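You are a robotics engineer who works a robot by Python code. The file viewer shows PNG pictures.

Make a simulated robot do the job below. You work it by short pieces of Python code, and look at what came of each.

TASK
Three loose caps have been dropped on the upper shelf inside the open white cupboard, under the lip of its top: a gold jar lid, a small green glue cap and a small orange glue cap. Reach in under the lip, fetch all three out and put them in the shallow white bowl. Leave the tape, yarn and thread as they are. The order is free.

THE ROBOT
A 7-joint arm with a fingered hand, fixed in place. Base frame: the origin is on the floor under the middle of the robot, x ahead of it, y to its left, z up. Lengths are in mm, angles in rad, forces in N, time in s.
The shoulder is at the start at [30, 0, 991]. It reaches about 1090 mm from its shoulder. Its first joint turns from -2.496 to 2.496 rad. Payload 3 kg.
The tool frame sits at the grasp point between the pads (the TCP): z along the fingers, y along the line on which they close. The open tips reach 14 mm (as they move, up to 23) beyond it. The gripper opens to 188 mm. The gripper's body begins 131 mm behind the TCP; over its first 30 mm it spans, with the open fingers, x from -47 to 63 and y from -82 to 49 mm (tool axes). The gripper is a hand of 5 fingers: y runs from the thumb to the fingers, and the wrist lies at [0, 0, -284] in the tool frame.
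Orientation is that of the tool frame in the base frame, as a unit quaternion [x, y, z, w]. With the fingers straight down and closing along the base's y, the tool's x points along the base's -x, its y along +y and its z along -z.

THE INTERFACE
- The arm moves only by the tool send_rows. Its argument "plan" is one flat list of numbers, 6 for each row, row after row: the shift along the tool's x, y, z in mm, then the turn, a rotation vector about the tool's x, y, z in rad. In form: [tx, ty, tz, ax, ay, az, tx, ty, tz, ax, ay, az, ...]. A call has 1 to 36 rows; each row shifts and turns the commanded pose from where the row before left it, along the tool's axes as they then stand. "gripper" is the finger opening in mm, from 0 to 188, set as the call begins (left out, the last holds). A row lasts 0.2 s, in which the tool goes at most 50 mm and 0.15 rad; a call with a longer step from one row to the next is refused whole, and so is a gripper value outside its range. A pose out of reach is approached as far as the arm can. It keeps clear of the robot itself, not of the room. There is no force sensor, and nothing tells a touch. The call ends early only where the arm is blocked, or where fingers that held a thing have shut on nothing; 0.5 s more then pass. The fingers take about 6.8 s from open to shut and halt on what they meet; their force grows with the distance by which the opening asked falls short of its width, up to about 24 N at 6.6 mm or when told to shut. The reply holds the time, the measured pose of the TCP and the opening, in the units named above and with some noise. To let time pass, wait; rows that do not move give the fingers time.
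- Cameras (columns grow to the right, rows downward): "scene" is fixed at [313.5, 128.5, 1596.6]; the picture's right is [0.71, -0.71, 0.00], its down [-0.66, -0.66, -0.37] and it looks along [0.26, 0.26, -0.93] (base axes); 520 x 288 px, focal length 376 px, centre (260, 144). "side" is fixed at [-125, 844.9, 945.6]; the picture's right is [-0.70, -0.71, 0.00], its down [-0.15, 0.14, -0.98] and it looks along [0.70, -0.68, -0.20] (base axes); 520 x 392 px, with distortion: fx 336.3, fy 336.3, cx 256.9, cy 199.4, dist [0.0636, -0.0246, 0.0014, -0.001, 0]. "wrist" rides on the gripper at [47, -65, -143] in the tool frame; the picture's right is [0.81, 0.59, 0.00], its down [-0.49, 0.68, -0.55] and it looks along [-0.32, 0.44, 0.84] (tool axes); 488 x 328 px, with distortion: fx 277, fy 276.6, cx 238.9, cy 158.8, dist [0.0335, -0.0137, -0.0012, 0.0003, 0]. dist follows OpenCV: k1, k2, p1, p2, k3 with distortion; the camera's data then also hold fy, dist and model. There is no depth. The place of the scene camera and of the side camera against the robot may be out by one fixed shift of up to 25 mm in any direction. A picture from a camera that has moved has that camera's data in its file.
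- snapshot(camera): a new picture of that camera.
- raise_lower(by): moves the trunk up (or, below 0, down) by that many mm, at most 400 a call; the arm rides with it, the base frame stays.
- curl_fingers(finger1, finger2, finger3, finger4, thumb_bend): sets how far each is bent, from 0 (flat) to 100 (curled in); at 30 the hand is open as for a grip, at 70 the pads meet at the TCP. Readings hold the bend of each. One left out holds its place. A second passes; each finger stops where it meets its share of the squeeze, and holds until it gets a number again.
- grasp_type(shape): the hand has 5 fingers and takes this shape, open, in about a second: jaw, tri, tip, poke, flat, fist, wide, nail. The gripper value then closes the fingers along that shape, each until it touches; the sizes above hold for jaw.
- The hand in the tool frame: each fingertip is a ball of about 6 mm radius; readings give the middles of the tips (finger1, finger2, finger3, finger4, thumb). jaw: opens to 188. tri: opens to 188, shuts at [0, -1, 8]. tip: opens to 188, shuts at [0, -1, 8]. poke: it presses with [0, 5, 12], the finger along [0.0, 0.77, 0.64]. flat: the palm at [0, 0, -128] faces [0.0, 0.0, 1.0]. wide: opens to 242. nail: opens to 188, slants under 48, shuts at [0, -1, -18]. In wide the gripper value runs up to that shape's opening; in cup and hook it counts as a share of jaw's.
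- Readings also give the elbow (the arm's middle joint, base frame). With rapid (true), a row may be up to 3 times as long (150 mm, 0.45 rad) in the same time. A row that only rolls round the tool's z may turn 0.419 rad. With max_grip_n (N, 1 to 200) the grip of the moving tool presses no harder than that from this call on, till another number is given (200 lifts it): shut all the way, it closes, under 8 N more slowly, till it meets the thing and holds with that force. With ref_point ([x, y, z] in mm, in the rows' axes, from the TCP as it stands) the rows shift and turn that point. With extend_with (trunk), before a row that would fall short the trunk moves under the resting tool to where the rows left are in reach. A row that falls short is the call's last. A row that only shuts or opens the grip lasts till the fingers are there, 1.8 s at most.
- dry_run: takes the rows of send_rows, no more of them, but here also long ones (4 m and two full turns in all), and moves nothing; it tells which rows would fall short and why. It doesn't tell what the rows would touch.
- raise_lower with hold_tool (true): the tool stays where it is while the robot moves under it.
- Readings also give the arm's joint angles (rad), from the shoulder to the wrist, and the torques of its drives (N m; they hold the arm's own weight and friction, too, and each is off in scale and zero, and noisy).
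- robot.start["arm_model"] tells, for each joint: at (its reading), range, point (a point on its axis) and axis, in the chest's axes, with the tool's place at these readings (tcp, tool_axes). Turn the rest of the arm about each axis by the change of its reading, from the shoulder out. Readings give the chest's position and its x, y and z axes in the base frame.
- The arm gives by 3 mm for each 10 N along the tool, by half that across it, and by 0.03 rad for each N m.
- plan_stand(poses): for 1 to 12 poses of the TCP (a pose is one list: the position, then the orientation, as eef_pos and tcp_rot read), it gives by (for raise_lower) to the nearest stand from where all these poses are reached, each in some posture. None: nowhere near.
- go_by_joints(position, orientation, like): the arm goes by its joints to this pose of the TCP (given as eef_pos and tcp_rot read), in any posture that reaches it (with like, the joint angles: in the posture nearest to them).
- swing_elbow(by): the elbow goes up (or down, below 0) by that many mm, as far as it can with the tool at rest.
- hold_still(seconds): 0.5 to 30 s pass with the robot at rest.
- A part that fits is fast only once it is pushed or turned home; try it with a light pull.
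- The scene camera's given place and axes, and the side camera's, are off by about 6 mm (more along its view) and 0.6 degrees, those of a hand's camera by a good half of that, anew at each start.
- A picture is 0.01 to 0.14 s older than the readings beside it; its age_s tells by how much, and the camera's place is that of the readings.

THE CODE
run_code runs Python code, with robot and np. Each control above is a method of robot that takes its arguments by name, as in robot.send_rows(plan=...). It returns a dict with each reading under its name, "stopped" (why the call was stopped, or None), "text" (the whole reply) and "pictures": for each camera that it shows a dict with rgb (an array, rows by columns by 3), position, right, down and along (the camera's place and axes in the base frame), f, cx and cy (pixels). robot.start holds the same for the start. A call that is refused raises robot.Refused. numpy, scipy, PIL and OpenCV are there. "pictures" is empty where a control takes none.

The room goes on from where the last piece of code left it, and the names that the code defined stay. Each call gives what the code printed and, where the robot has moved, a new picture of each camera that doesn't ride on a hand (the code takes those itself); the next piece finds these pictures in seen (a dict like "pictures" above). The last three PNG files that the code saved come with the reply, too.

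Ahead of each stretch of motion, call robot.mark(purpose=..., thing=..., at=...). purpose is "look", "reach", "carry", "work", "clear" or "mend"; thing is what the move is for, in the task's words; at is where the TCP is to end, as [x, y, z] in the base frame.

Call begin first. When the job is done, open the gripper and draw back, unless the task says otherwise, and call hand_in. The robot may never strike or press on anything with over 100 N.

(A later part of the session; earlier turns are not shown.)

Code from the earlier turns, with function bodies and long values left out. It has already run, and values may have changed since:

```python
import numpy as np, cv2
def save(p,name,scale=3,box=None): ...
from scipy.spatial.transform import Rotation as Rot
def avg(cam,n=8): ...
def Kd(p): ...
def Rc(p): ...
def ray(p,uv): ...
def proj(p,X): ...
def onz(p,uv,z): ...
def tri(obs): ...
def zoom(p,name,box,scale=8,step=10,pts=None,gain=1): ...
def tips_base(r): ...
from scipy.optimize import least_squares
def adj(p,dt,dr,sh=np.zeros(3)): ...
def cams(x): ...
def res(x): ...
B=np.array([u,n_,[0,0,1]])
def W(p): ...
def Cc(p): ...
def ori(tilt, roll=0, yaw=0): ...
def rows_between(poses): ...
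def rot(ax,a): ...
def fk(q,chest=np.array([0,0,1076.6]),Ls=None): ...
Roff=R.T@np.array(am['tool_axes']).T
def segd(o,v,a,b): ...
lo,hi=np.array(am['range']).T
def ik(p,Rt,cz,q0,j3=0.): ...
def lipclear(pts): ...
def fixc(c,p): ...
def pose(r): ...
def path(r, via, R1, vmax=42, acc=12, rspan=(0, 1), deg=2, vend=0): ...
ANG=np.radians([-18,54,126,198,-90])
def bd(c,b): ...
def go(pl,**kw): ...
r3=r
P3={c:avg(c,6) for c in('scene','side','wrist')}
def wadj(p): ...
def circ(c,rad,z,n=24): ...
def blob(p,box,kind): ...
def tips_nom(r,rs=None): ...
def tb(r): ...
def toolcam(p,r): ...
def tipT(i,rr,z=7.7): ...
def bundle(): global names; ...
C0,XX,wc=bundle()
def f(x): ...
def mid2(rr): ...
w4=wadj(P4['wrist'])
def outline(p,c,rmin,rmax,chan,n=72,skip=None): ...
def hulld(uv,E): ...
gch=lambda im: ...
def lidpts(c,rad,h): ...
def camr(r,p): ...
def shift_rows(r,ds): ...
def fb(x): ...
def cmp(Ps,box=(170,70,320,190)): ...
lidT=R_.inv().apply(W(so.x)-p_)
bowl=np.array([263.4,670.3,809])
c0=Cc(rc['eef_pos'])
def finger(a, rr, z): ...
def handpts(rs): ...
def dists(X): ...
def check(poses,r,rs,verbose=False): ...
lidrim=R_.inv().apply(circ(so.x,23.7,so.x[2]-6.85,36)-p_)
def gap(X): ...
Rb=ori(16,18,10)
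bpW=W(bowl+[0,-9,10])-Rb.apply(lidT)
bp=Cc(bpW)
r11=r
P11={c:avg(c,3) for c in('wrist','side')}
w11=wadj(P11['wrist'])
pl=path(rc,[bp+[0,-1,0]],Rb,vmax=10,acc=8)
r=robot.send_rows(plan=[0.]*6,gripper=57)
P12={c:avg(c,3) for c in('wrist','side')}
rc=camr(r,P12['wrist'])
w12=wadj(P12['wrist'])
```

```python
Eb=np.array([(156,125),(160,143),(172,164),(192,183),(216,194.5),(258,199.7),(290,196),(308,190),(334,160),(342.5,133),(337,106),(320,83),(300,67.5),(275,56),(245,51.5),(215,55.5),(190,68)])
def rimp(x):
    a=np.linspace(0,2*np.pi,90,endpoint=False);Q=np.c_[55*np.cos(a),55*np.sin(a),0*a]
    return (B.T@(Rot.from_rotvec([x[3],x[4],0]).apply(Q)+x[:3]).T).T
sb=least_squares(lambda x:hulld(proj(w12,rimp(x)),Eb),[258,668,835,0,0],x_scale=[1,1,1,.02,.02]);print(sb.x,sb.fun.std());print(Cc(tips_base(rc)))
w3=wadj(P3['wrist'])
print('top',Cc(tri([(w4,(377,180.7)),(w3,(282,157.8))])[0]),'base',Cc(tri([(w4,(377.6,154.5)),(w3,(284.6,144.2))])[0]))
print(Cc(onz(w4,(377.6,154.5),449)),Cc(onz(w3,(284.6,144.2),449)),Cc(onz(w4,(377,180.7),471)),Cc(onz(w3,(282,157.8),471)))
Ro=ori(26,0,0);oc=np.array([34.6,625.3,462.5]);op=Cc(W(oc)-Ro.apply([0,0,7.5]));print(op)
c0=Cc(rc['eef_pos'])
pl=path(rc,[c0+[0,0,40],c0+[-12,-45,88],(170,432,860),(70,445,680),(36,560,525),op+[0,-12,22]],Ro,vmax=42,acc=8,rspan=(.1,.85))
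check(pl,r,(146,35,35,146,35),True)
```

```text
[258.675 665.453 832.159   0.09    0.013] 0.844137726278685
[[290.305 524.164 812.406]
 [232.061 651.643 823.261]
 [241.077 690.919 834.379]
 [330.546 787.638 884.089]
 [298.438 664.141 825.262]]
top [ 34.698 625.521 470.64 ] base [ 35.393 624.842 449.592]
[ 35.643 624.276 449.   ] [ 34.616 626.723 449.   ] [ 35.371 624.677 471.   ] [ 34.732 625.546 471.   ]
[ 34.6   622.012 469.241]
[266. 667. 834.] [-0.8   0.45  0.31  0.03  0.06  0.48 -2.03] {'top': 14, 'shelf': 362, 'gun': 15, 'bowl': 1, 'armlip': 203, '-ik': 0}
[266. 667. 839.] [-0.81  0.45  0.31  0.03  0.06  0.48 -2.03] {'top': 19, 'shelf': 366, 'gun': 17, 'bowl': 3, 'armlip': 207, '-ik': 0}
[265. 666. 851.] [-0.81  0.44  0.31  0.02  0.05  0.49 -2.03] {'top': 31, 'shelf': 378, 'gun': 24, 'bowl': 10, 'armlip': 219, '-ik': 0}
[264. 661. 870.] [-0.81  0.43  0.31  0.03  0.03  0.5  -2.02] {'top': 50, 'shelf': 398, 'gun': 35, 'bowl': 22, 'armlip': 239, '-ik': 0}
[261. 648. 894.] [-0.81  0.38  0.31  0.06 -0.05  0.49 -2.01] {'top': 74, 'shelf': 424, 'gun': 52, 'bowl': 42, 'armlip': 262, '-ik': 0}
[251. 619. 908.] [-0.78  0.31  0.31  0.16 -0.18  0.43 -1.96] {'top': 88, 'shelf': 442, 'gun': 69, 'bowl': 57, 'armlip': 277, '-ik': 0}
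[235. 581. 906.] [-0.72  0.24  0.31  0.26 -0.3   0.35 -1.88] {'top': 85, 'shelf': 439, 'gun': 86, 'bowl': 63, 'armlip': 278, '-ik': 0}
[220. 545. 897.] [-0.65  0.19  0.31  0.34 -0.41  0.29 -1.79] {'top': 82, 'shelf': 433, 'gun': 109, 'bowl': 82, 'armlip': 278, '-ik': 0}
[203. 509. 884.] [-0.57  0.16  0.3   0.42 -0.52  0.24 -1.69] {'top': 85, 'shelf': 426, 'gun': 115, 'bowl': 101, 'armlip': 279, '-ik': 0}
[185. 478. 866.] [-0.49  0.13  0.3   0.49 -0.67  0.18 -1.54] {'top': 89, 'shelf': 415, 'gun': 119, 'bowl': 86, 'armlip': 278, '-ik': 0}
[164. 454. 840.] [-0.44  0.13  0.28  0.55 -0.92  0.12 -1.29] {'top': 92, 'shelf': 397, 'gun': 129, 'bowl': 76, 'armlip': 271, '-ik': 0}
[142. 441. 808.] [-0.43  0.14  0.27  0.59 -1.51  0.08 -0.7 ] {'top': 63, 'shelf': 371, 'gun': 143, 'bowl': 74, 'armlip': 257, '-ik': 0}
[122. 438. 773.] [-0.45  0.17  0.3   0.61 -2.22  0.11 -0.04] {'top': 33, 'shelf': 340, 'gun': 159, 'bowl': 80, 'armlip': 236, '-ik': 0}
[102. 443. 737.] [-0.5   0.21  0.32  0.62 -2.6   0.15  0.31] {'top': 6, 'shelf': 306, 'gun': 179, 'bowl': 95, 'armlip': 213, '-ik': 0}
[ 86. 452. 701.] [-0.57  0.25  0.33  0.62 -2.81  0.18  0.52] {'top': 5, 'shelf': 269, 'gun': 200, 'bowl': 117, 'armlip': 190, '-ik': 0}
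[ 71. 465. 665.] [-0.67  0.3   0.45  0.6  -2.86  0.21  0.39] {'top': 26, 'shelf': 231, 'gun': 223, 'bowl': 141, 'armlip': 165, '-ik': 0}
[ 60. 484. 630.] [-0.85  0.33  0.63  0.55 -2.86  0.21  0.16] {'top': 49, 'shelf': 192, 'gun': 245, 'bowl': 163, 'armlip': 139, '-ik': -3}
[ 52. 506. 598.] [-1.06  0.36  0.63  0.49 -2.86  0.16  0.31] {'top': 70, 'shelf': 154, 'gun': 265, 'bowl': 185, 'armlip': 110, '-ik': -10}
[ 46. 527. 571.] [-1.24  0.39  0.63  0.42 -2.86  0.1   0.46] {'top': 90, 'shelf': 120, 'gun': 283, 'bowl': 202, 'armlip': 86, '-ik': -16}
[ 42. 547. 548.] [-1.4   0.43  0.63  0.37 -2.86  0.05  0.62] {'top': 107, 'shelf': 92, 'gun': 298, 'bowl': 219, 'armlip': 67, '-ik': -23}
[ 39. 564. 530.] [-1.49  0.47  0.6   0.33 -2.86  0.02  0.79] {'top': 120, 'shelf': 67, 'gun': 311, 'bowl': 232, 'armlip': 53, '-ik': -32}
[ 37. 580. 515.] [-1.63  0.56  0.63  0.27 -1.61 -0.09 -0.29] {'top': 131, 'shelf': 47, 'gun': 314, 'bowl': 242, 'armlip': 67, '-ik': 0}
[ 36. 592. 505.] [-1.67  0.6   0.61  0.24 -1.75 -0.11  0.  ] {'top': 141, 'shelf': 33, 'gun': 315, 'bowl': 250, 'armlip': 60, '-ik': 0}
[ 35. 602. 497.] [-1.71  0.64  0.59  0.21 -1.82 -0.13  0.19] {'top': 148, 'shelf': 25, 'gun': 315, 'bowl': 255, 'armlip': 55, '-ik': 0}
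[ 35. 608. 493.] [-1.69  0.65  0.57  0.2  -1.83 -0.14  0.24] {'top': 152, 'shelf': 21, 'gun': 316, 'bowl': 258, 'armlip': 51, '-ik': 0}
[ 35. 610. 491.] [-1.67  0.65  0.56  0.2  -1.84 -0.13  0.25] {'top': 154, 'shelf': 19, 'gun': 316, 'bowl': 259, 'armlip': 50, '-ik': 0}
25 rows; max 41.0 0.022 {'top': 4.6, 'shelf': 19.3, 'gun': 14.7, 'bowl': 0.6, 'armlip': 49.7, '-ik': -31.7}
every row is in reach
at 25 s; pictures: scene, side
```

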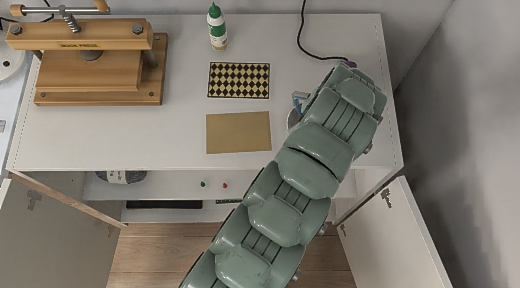

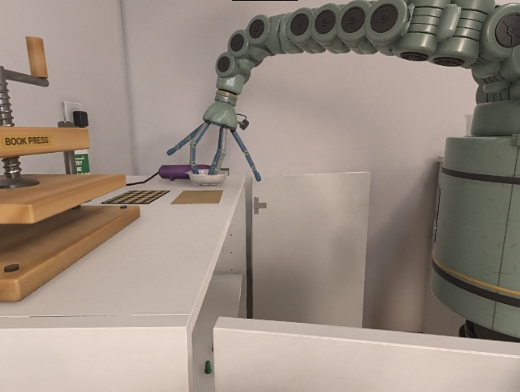

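```python
from scipy.interpolate import PchipInterpolator
def ik(p,Rt,cz,q0,j3=0.):
    def f(q):
        pts,R,_=fk(q,np.array([0,0,cz]))
        return np.r_[pts[-1]-p,300*Rot.from_matrix((R@Roff).T@Rt.as_matrix()).as_rotvec(),.5*(q-q0)]
    r=least_squares(f,np.clip(q0,lo+1e-3,hi-1e-3),bounds=(lo,hi))
    return r.x,np.linalg.norm(r.fun[:6])
def angles(R,x0=(20,10,0)):
    return least_squares(lambda x:(ori(*x).inv()*R).as_rotvec(),x0).x
def keyed(pl,keys):
    P=np.array([p for p,_ in pl]);f=np.r_[0,np.cumsum(np.linalg.norm(np.diff(P,axis=0),axis=1))];f/=f[-1]
    K=np.array([np.r_[0,angles(pl[0][1])]]+list(keys),float);A=PchipInterpolator(K[:,0],K[:,1:])(f)
    return [(p,ori(*a)) for p,a in zip(P,A)]
pl=path(rc,[c0+[0,0,40],c0+[-12,-45,88],(180,415,870),(90,410,680),(38,545,530),op+[0,-12,22]],Ro,vmax=42,acc=6)
pl=keyed(pl,[(.05,*angles(pl[0][1])),(.4,16,16,-10),(.62,18,12,-9),(.92,26,0,0),(1,26,0,0)])
check(pl,r,(146,35,35,146,35),True)
```

```text
[266. 667. 834.] [-0.81  0.45  0.31  0.03  0.07  0.48 -2.04] {'top': 14, 'shelf': 362, 'gun': 15, 'bowl': 1, 'armlip': 203, '-ik': 0}
[266. 667. 838.] [-0.81  0.45  0.31  0.03  0.06  0.48 -2.03] {'top': 18, 'shelf': 365, 'gun': 16, 'bowl': 2, 'armlip': 206, '-ik': 0}
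[265. 666. 847.] [-0.81  0.45  0.31  0.02  0.06  0.49 -2.03] {'top': 27, 'shelf': 375, 'gun': 22, 'bowl': 8, 'armlip': 216, '-ik': 0}
[265. 663. 862.] [-0.81  0.44  0.31  0.02  0.04  0.5  -2.02] {'top': 42, 'shelf': 390, 'gun': 30, 'bowl': 17, 'armlip': 231, '-ik': 0}
[263. 656. 882.] [-0.83  0.41  0.32  0.03 -0.    0.5  -2.02] {'top': 61, 'shelf': 410, 'gun': 43, 'bowl': 31, 'armlip': 250, '-ik': 0}
[258. 639. 902.] [-0.84  0.36  0.33  0.08 -0.1   0.48 -1.99] {'top': 82, 'shelf': 434, 'gun': 59, 'bowl': 50, 'armlip': 271, '-ik': 0}
[249. 609. 910.] [-0.8   0.29  0.33  0.18 -0.24  0.41 -1.88] {'top': 89, 'shelf': 443, 'gun': 73, 'bowl': 59, 'armlip': 279, '-ik': 0}
[236. 573. 907.] [-0.7   0.23  0.29  0.28 -0.34  0.34 -1.71] {'top': 87, 'shelf': 441, 'gun': 91, 'bowl': 72, 'armlip': 281, '-ik': 0}
[223. 535. 900.] [-0.59  0.19  0.24  0.36 -0.37  0.28 -1.55] {'top': 91, 'shelf': 437, 'gun': 100, 'bowl': 87, 'armlip': 284, '-ik': 0}
[209. 497. 890.] [-0.5   0.15  0.18  0.43 -0.35  0.23 -1.43] {'top': 91, 'shelf': 433, 'gun': 95, 'bowl': 103, 'armlip': 288, '-ik': 0}
[193. 463. 873.] [-0.44  0.13  0.13  0.5  -0.32  0.17 -1.35] {'top': 99, 'shelf': 425, 'gun': 99, 'bowl': 100, 'armlip': 288, '-ik': 0}
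[174. 436. 847.] [-0.42  0.12  0.09  0.55 -0.3   0.11 -1.3 ] {'top': 98, 'shelf': 409, 'gun': 108, 'bowl': 99, 'armlip': 282, '-ik': 0}
[155. 419. 815.] [-0.43  0.13  0.06  0.58 -0.28  0.05 -1.28] {'top': 80, 'shelf': 383, 'gun': 119, 'bowl': 98, 'armlip': 269, '-ik': 0}
[137. 413. 779.] [-0.46  0.15  0.02  0.61 -0.25 -0.01 -1.25] {'top': 63, 'shelf': 352, 'gun': 132, 'bowl': 100, 'armlip': 249, '-ik': 0}
[119. 414. 741.] [-0.51  0.19 -0.01  0.62 -0.21 -0.07 -1.22] {'top': 54, 'shelf': 317, 'gun': 148, 'bowl': 109, 'armlip': 227, '-ik': 0}
[103. 421. 704.] [-0.57  0.24 -0.04  0.62 -0.16 -0.12 -1.2 ] {'top': 49, 'shelf': 281, 'gun': 168, 'bowl': 124, 'armlip': 203, '-ik': 0}
[ 88. 435. 668.] [-0.62  0.28 -0.06  0.6  -0.13 -0.15 -1.19] {'top': 58, 'shelf': 244, 'gun': 191, 'bowl': 140, 'armlip': 179, '-ik': 0}
[ 75. 454. 635.] [-0.64  0.33 -0.1   0.58 -0.11 -0.18 -1.19] {'top': 67, 'shelf': 206, 'gun': 216, 'bowl': 157, 'armlip': 157, '-ik': 0}
[ 65. 476. 606.] [-0.64  0.37 -0.13  0.55 -0.09 -0.19 -1.2 ] {'top': 78, 'shelf': 172, 'gun': 241, 'bowl': 175, 'armlip': 137, '-ik': 0}
[ 56. 499. 582.] [-0.61  0.4  -0.18  0.52 -0.06 -0.19 -1.23] {'top': 89, 'shelf': 142, 'gun': 263, 'bowl': 192, 'armlip': 120, '-ik': 0}
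[ 50. 519. 562.] [-0.57  0.43 -0.21  0.49 -0.03 -0.18 -1.28] {'top': 102, 'shelf': 115, 'gun': 282, 'bowl': 207, 'armlip': 105, '-ik': 0}
[ 45. 539. 544.] [-0.54  0.45 -0.23  0.45  0.02 -0.17 -1.35] {'top': 113, 'shelf': 91, 'gun': 297, 'bowl': 221, 'armlip': 92, '-ik': 0}
[ 41. 556. 529.] [-0.52  0.48 -0.23  0.42  0.06 -0.15 -1.43] {'top': 123, 'shelf': 70, 'gun': 309, 'bowl': 232, 'armlip': 81, '-ik': 0}
[ 39. 572. 517.] [-0.53  0.5  -0.21  0.39  0.1  -0.13 -1.52] {'top': 131, 'shelf': 52, 'gun': 315, 'bowl': 241, 'armlip': 73, '-ik': 0}
[ 37. 585. 508.] [-0.55  0.51 -0.18  0.37  0.13 -0.11 -1.58] {'top': 138, 'shelf': 38, 'gun': 315, 'bowl': 247, 'armlip': 65, '-ik': 0}
[ 36. 595. 500.] [-0.57  0.53 -0.15  0.35  0.14 -0.1  -1.63] {'top': 145, 'shelf': 29, 'gun': 315, 'bowl': 252, 'armlip': 59, '-ik': 0}
[ 35. 603. 495.] [-0.59  0.54 -0.13  0.33  0.15 -0.09 -1.66] {'top': 150, 'shelf': 23, 'gun': 316, 'bowl': 256, 'armlip': 54, '-ik': 0}
[ 35. 608. 492.] [-0.6   0.54 -0.12  0.33  0.15 -0.08 -1.67] {'top': 153, 'shelf': 20, 'gun': 316, 'bowl': 258, 'armlip': 51, '-ik': 0}
[ 35. 610. 491.] [-0.61  0.54 -0.12  0.32  0.15 -0.08 -1.68] {'top': 154, 'shelf': 19, 'gun': 316, 'bowl': 259, 'armlip': 50, '-ik': 0}
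28 rows; max 41.4 0.085 {'top': 14.0, 'shelf': 19.3, 'gun': 14.7, 'bowl': 0.6, 'armlip': 49.7, '-ik': -0.0}
every row is in reach
at 25 s; pictures: scene, side
```

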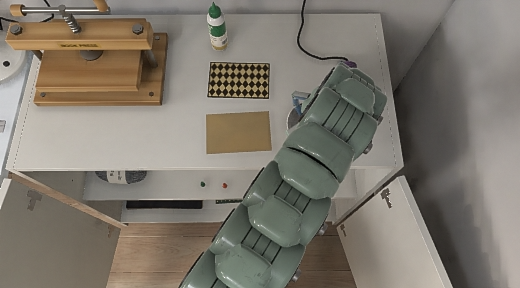

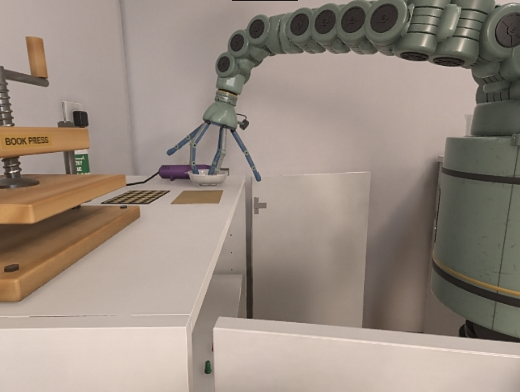

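```python
up=c0+[-2,-12,48]
robot.mark(purpose='clear',thing='gold jar lid',at=[float(x) for x in W(up)])
pl=path(rc,[c0+[0,0,28],up],pose(rc)[1],vmax=20,acc=7)
r=go(pl);r13=r
P13={c:avg(c,3) for c in('wrist','side')}
rc=camr(r,P13['wrist']);w13=wadj(P13['wrist']);print(Cc(rc['eef_pos']))
zoom(w13,'a.png',(130,0,370,180),5,pts=np.r_[proj(w13,circ(bowl,55.7,835,36))],step=10)
zoom(P13['side'],'b.png',(150,100,280,200),9,pts=proj(C0['side'],tips_base(rc)))
```

```text
time: 27.1
eef_pos: [649.9, 279.7, 882.7]
tcp_rot: [-0.315, 0.939, 0.082, 0.113]
width: 56.9
shape: tip
bend: [0.0, 58.0, 58.0, 0.0, 58.0]
fingertips: [[138.0, -44.7, -18.6], [19.6, 28.3, 7.7], [-20.6, 27.7, 8.2], [-137.1, -45.2, -16.7], [0.1, -34.2, 8.0]]
joint angles: [-0.813, 0.41, 0.311, 0.04, -0.007, 0.496, -2.016]
joint torques: [0.08, -15.47, -3.0, -3.78, 0.21, -0.29, 0.08]
elbow: [397.8, 158.5, 1207.3]
joints allow a turn about the tool's z of: [5.061, -1.047]
trunk travel left (down, up): [-43.0, 447.0]
chest position: [0.3, 0.2, 1018.2]
chest axes: [[1.0, 0.0, 0.0], [0.0, 1.0, 0.0], [0.0, 0.0, 1.0]]
stopped None TCP [262.728 656.945 882.7  ] err [1.07  2.218 0.355] 0.0037963602986198627
[262.957 655.99  882.89 ]
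at 27 s; pictures: scene, side, a.png, b.png
```

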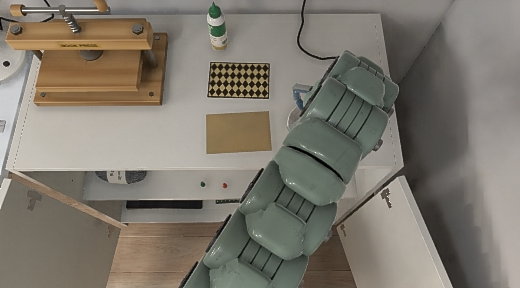

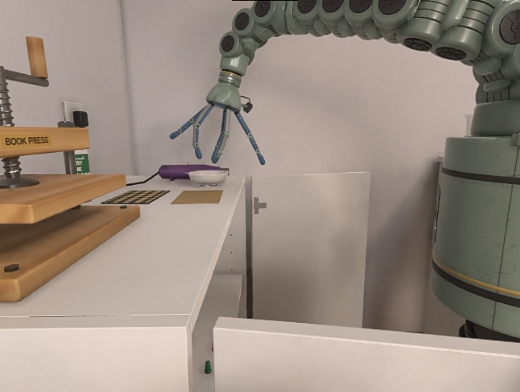

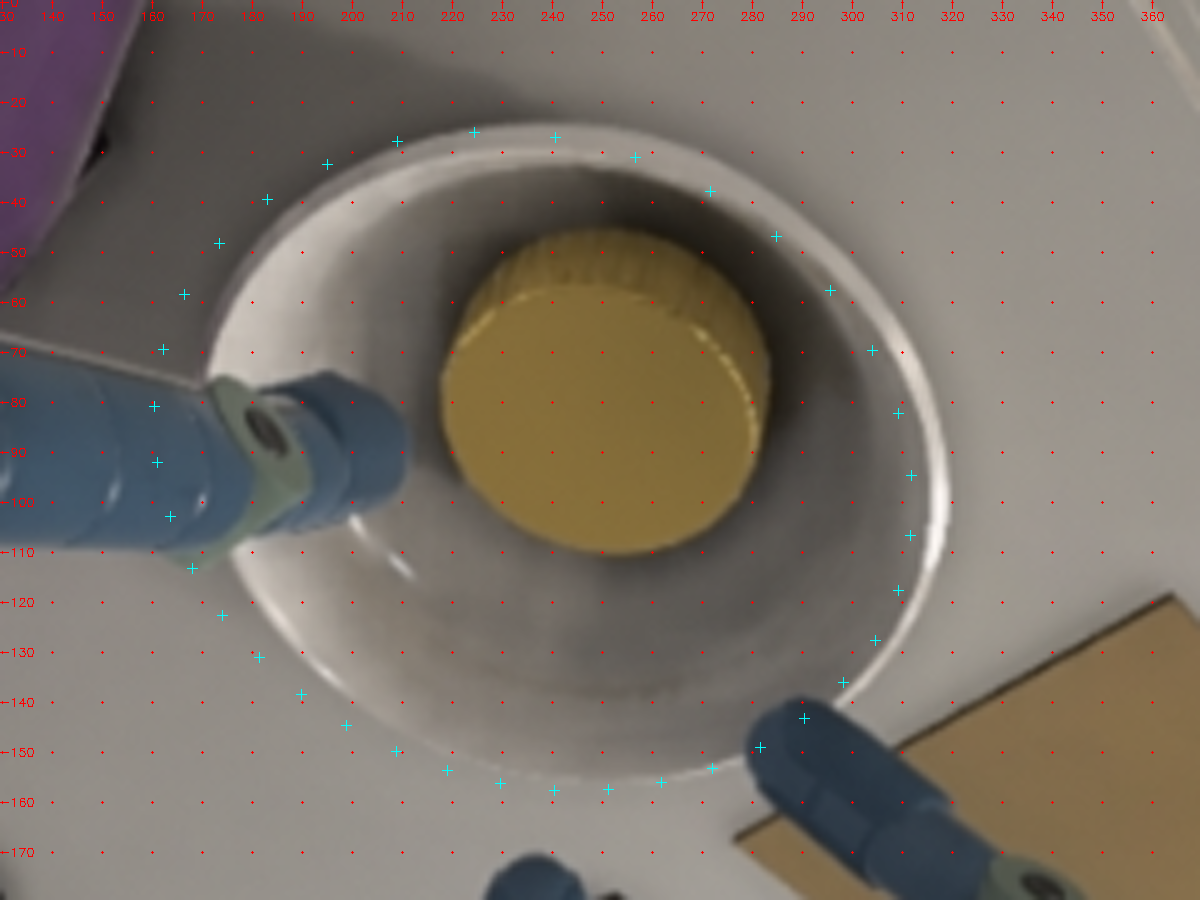

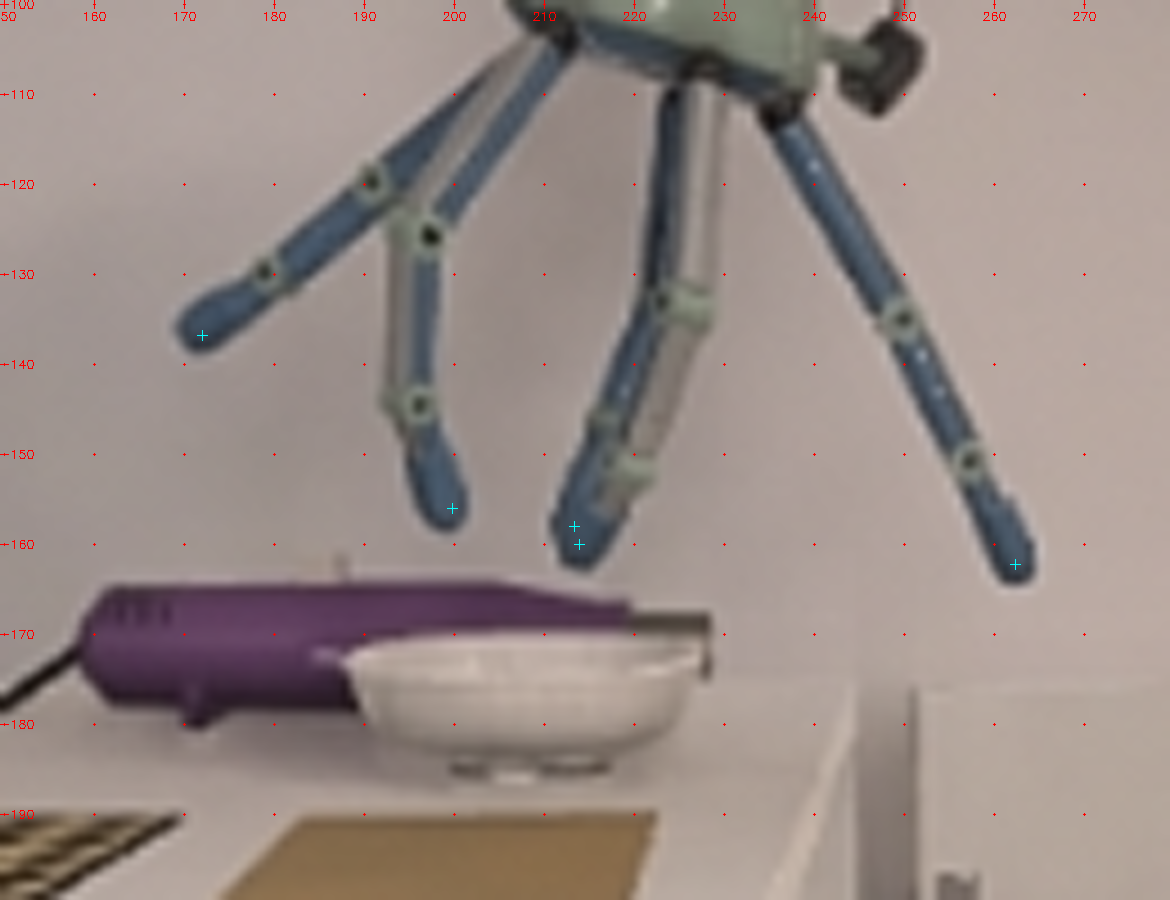

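```python
Eb=np.array([(171,73),(176,55),(195,35.5),(220,26),(243,24.2),(270,29.5),(295,45),(312,68),(319.5,98),(314,120),(300,139),(270,153.3),(250,155.5),(200,138.5),(185,124),(177,110)])
sb=least_squares(lambda x:hulld(proj(w13,circ(x,x[2],834.5,90)),Eb),[258,668,55]);print(sb.x,sb.fun.std());bowl=np.array([sb.x[0],sb.x[1],809])
E=outline(P13['wrist'],(250.5,78),24,40,gch)
def lidt(x):
    a=np.linspace(0,2*np.pi,60,endpoint=False);Q=np.r_[np.c_[23.7*np.cos(a),23.7*np.sin(a),0*a-6.85],np.c_[23.7*np.cos(a),23.7*np.sin(a),0*a+6.85]]
    return (B.T@(Rot.from_rotvec([x[3],x[4],0]).apply(Q)+x[:3]).T).T
sl=least_squares(lambda x:np.r_[hulld(proj(w13,lidt(x)),E),x[3:]/.2],[258,655,817,0,0],x_scale=[1,1,1,.02,.02],loss='soft_l1');print('lid',sl.x,sl.fun.std())
c0=Cc(rc['eef_pos'])
pl=path(rc,[c0+[-14,-45,28],(180,415,870),(90,410,680),(38,545,530),op+[0,-12,22]],Ro,vmax=44,acc=10)
pl=keyed(pl,[(.35,16,16,-10),(.59,18,12,-9),(.92,26,0,0),(1,26,0,0)])
check(pl,r,(146,35,35,146,35))
assert 'every row' in robot.dry_run(plan=rows_between(pl))['text']
assert min(dists(R.apply(handpts((146,35,35,146,35)))+p)['top'] for p,R in pl)>35
robot.mark(purpose='reach',thing='orange glue cap',at=[float(x) for x in W(op)])
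r=go(pl,gripper=29);r14=r
P14={c:avg(c,5) for c in('wrist',)}
rc=camr(r,P14['wrist']);w14=wadj(P14['wrist']);print(Cc(rc['eef_pos']))
def cappts(c,n=12): return np.r_[circ(c,7.2,c[2],n),circ(c,4.7,c[2]+21.5,n)]
save(w14,'b.png',3)
zoom(w14,'a.png',(190,70,300,190),10,pts=np.r_[proj(w14,cappts([35,625.2,449.2])),proj(C0['T'],tips_nom(r))],gain=1.6)
```

```text
[261.022 664.273  54.485] 0.5280191217835115
lid [263.534 657.16  814.596  -0.07   -0.033] 0.3697184092923888
23 rows; max 42.1 0.094 {'top': 48.9, 'shelf': 19.3, 'gun': 43.1, 'bowl': 34.1, 'armlip': 49.7, '-ik': -0.0}
every row is in reach
time: 32.2
eef_pos: [456.3, 405.9, 490.4]
tcp_rot: [-0.372, 0.9, 0.085, 0.209]
width: 29.2
shape: tip
bend: [0.0, 64.0, 64.0, 0.0, 64.0]
fingertips: [[139.1, -45.1, -18.9], [12.8, 17.3, 7.1], [-11.6, 16.8, 8.0], [-139.3, -45.3, -19.4], [0.1, -20.6, 7.3]]
joint angles: [-0.49, 0.539, -0.209, 0.321, 0.339, -0.073, -1.799]
joint torques: [0.79, -13.56, -1.07, -1.59, -0.22, -0.51, 0.11]
elbow: [321.4, 264.5, 972.6]
joints allow a turn about the tool's z of: [6.283, -2.793]
trunk travel left (down, up): [-34.0, 456.0]
chest position: [0.6, -0.9, 1011.4]
chest axes: [[1.0, 0.0, 0.0], [0.0, 1.0, 0.0], [0.0, 0.0, 1.0]]
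stopped None TCP [ 36.526 609.615 490.4  ] err [ 1.083 -1.641 -0.841] 0.004594522730601578
[ 35.671 608.331 490.995]
at 32 s; pictures: scene, side, b.png, a.png
```

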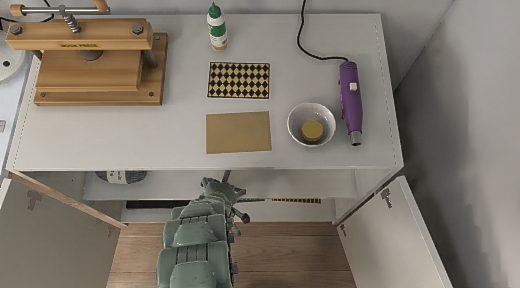

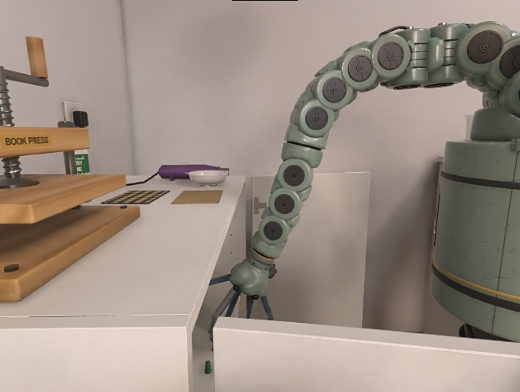

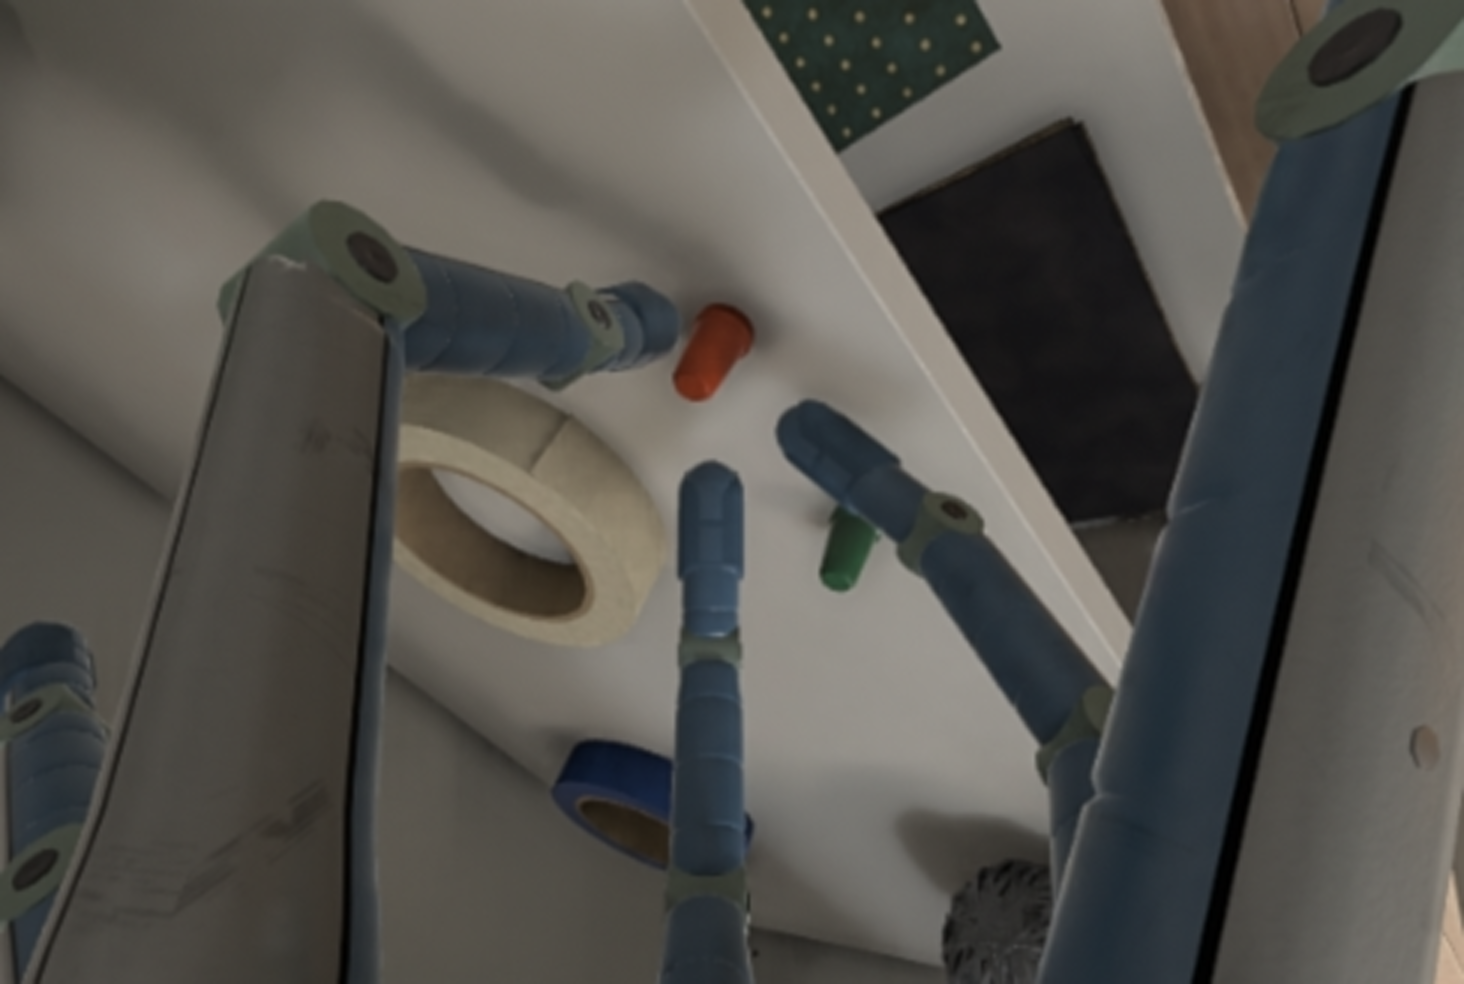

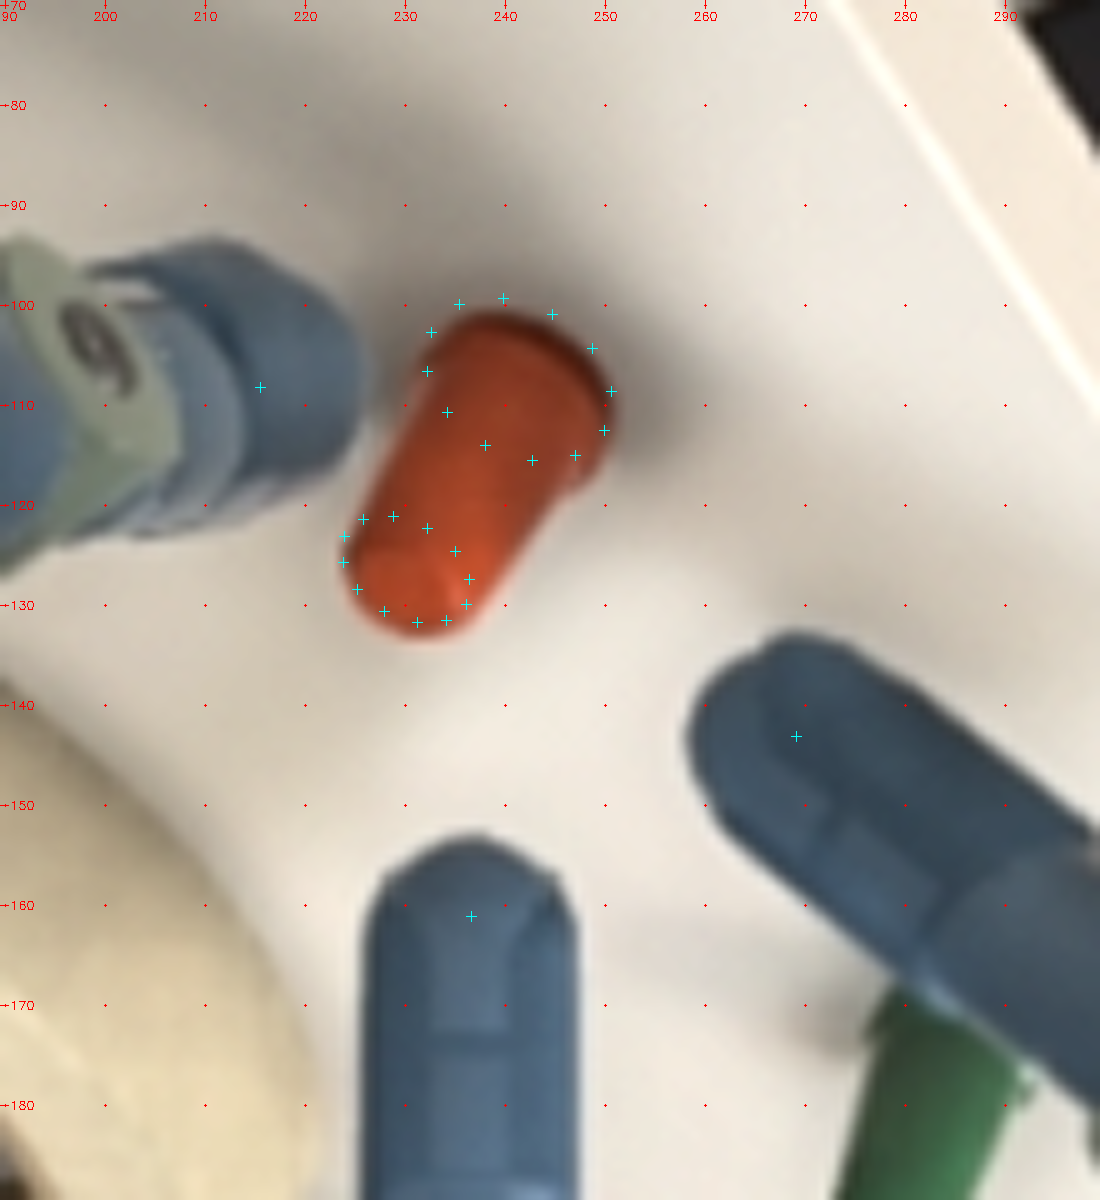

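```python
ot=Cc(onz(w14,(230.2,128),470.7));print(ot)
oc=np.array([ot[0],ot[1],462.0]);op=Cc(W(oc)-Ro.apply([0,0,7.5]))
pl=path(rc,[op+[0,-3,9],op],Ro,vmax=11,acc=8)
r=go(pl);r15=r
P15={c:avg(c,3) for c in('wrist',)}
rc=camr(r,P15['wrist']);w15=wadj(P15['wrist']);print(Cc(rc['eef_pos']),op);print(Cc(tb(rc)))
zoom(w15,'a.png',(190,70,300,190),10,pts=np.r_[proj(w15,cappts([ot[0],ot[1],449.2])),proj(C0['T'],tips_nom(r)),proj(C0['T'],[0,0,7.5])],gain=1.6)
```

```text
[ 33.946 625.977 470.7  ]
time: 33.4
eef_pos: [464.5, 418.8, 468.1]
tcp_rot: [-0.375, 0.899, 0.086, 0.207]
width: 29.3
shape: tip
bend: [0.0, 64.0, 64.0, 0.0, 64.0]
fingertips: [[139.1, -45.1, -18.9], [12.3, 16.8, 5.8], [-11.6, 16.8, 8.0], [-139.3, -45.3, -19.4], [0.1, -20.6, 7.3]]
joint angles: [-0.578, 0.571, -0.131, 0.283, 0.333, -0.054, -1.874]
joint torques: [0.45, -13.13, -0.8, -2.04, -0.3, -0.35, 0.08]
elbow: [327.6, 270.1, 946.7]
joints allow a turn about the tool's z of: [6.283, -3.142]
trunk travel left (down, up): [-34.0, 456.0]
chest position: [0.5, -0.9, 1011.4]
chest axes: [[1.0, 0.0, 0.0001], [0.0, 1.0, 0.0], [-0.0001, 0.0, 1.0]]
stopped None TCP [ 33.224 624.54  468.1  ] err [ 0.795  1.82  -0.641] 0.0037141306941425485
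[ 33.536 622.23  468.72 ] [ 33.946 622.689 468.741]
[[ 79.118 489.004 424.936]
 [ 16.704 614.447 456.642]
 [ 16.976 636.243 467.24 ]
 [ 78.5   739.355 546.679]
 [ 54.118 625.578 461.952]]
at 33 s; pictures: scene, side, a.png
```

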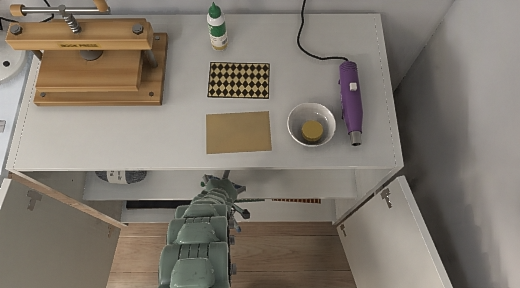

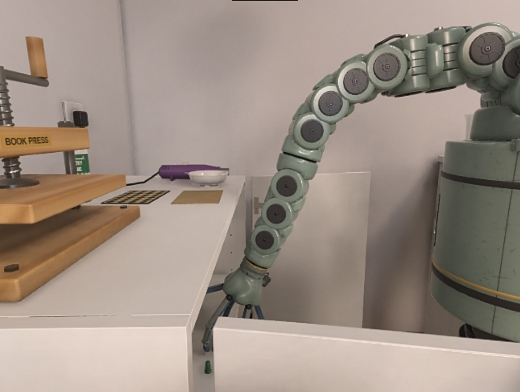

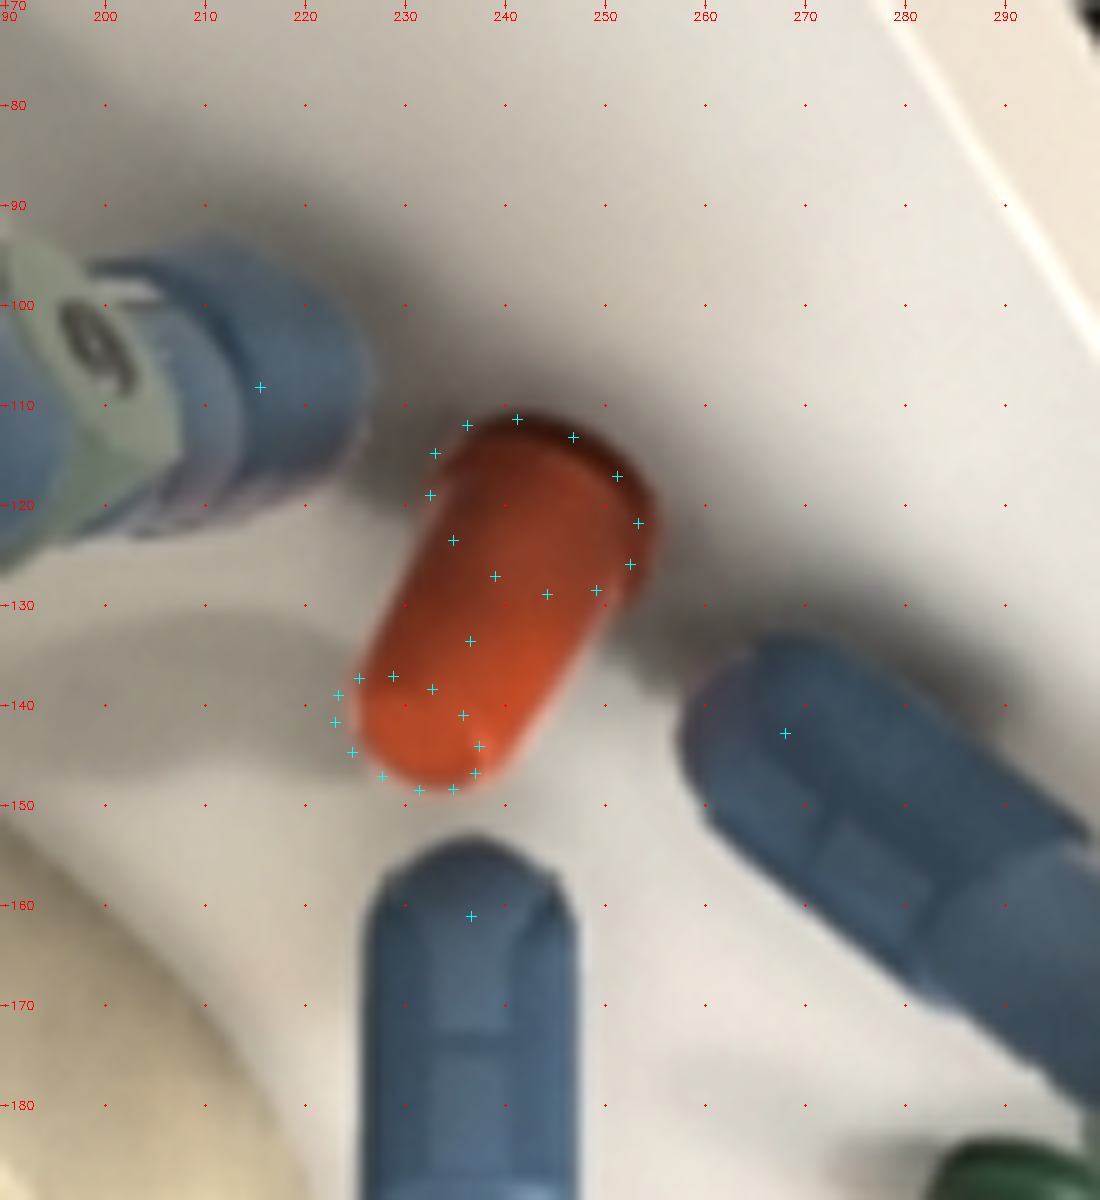

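```python
r=robot.send_rows(plan=[0.]*6,gripper=0,max_grip_n=6);print(r['text'],r['stopped']);r16=r
P16={c:avg(c,3) for c in('wrist',)}
rc=camr(r,P16['wrist']);w16=wadj(P16['wrist']);print(Cc(tips_base(rc)))
zoom(w16,'a.png',(190,70,300,190),10,pts=np.r_[proj(w16,cappts([ot[0],ot[1],449.2])),proj(C0['T'],tips_nom(r))],gain=1.6)
```

```text
time: 35.2
eef_pos: [464.8, 418.8, 467.9]
tcp_rot: [-0.375, 0.899, 0.086, 0.209]
width: 9.5
shape: tip
bend: [8.0, 67.0, 69.0, 6.0, 68.0]
fingertips: [[126.6, -41.2, -7.6], [6.7, 9.8, 7.8], [-5.5, 6.9, 7.1], [-127.3, -41.2, -7.9], [0.0, -9.9, 8.2]]
joint angles: [-0.578, 0.571, -0.131, 0.283, 0.333, -0.054, -1.874]
joint torques: [-0.16, -13.24, -0.8, -0.98, -0.28, -0.15, 0.08]
elbow: [327.6, 270.1, 946.7]
joints allow a turn about the tool's z of: [6.283, -3.142]
trunk travel left (down, up): [-34.0, 456.0]
chest position: [0.6, -0.9, 1011.3]
chest axes: [[1.0, 0.0, 0.0], [0.0, 1.0, 0.0], [0.0, 0.0, 1.0]] None
[[ 75.141 505.402 419.815]
 [ 23.833 619.765 458.58 ]
 [ 26.706 630.431 464.557]
 [ 74.55  733.461 531.412]
 [ 43.517 626.019 461.146]]
at 35 s; pictures: scene, side, a.png
```

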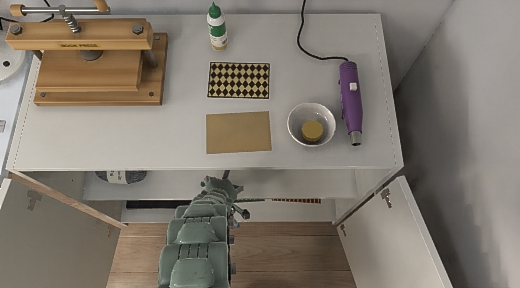

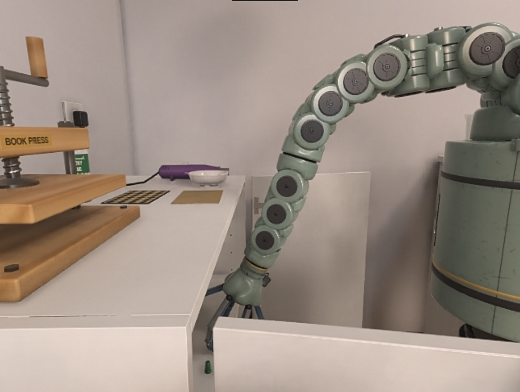

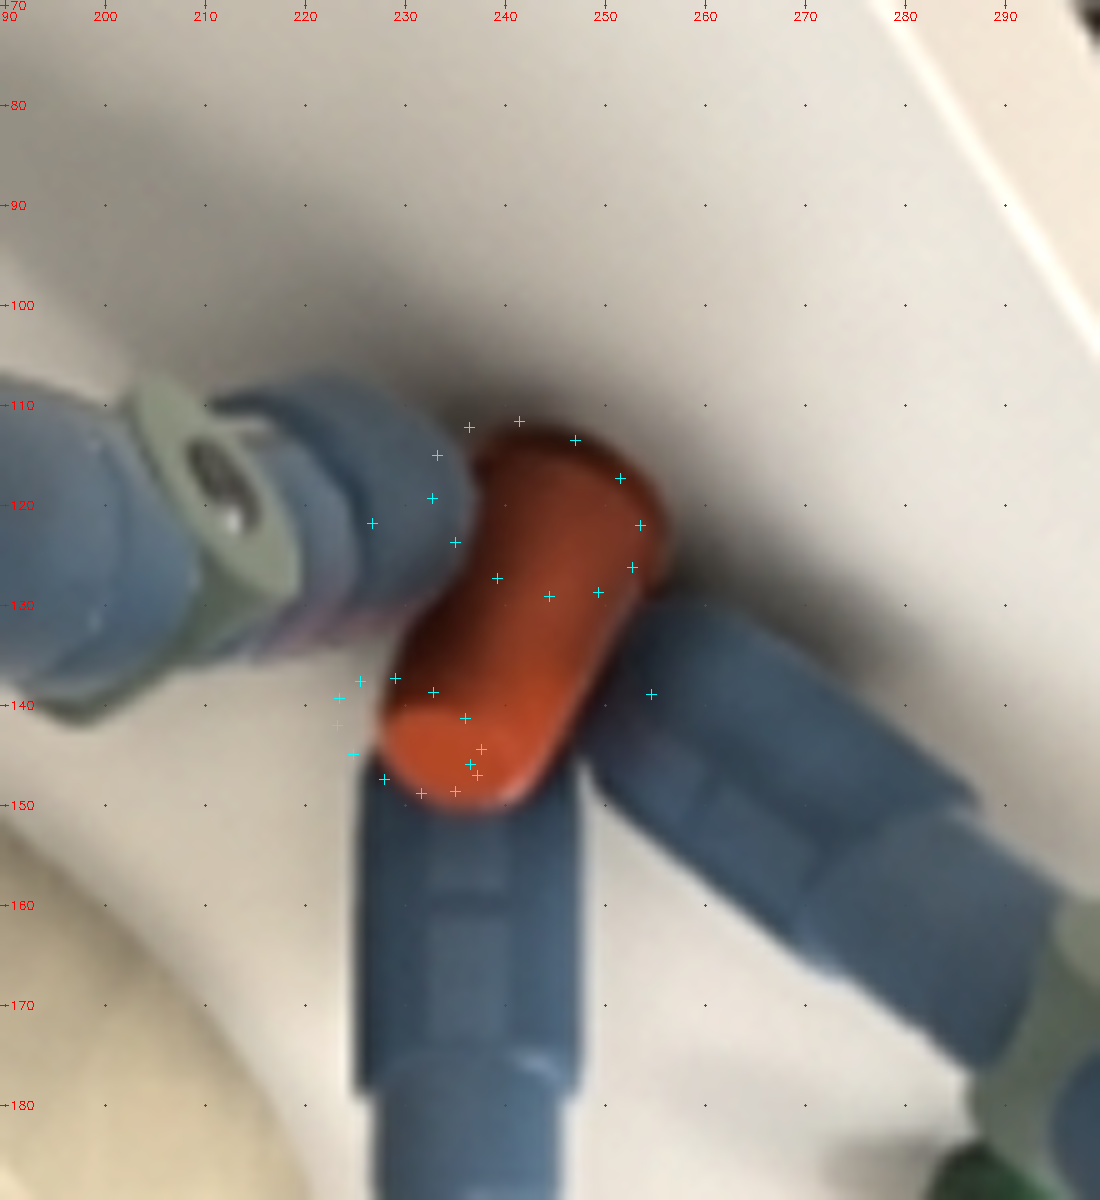

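```python
def inplane(rr,uv,i):
    p_,R_=pose(rr);o_,v=ray(C0['side'],uv);o_=R_.inv().apply(o_-p_);v=R_.inv().apply(v);nn=np.array([-np.sin(ANG[i]),np.cos(ANG[i]),0])
    X=o_-v*(o_@nn-6*np.sign(o_@nn))/(v@nn);return np.round([X[0]*np.cos(ANG[i])+X[1]*np.sin(ANG[i]),X[2]],1)
for rr,uvs in((camr(r13,P13['wrist']),[(197.3,125.8),(196.2,144.5)]),(camr(r11,P11['wrist']),[(196.7,136.6),(197.7,154.6)]),(camr(r3,P3['wrist']),[(250.2,260.6),(244.6,277.8)])):print([inplane(rr,uv,2) for uv in uvs])
robot.mark(purpose='carry',thing='orange glue cap',at=[float(x) for x in W([270,688,835])])
r=robot.send_rows(plan=shift_rows(r,[(0,-.5,4),(0,-3,7),(0,-5,6)]));print(r['text'],r['stopped']);r17=r
P17={c:avg(c,3) for c in('wrist',)}
rc=camr(r,P17['wrist']);w17=wadj(P17['wrist'])
cmp([P16,P17],(180,90,320,220))
```

```text
[array([ 69. , -66.8]), array([ 58.9, -19.9])]
[array([ 61.2, -64. ]), array([ 44.3, -18.8])]
[array([ 74.1, -68.5]), array([ 66.9, -20.5])]
time: 36.3
eef_pos: [458.9, 411.8, 485.0]
tcp_rot: [-0.375, 0.899, 0.087, 0.21]
width: 9.8
shape: tip
bend: [23.0, 67.0, 69.0, 22.0, 68.0]
fingertips: [[106.2, -33.7, 3.0], [6.7, 9.8, 7.8], [-5.5, 6.9, 7.1], [-107.3, -35.1, 2.4], [-0.1, -9.8, 6.8]]
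joint angles: [-0.522, 0.548, -0.182, 0.309, 0.33, -0.068, -1.822]
joint torques: [-0.33, -13.88, -0.8, -1.22, -0.36, -0.6, 0.03]
elbow: [328.3, 267.1, 967.3]
joints allow a turn about the tool's z of: [6.283, -2.793]
trunk travel left (down, up): [-34.0, 456.0]
chest position: [0.6, -0.9, 1011.3]
chest axes: [[1.0, 0.0, 0.0], [0.0, 1.0, 0.0], [0.0, 0.0, 1.0]] None
at 36 s; pictures: scene, side, a.png
```

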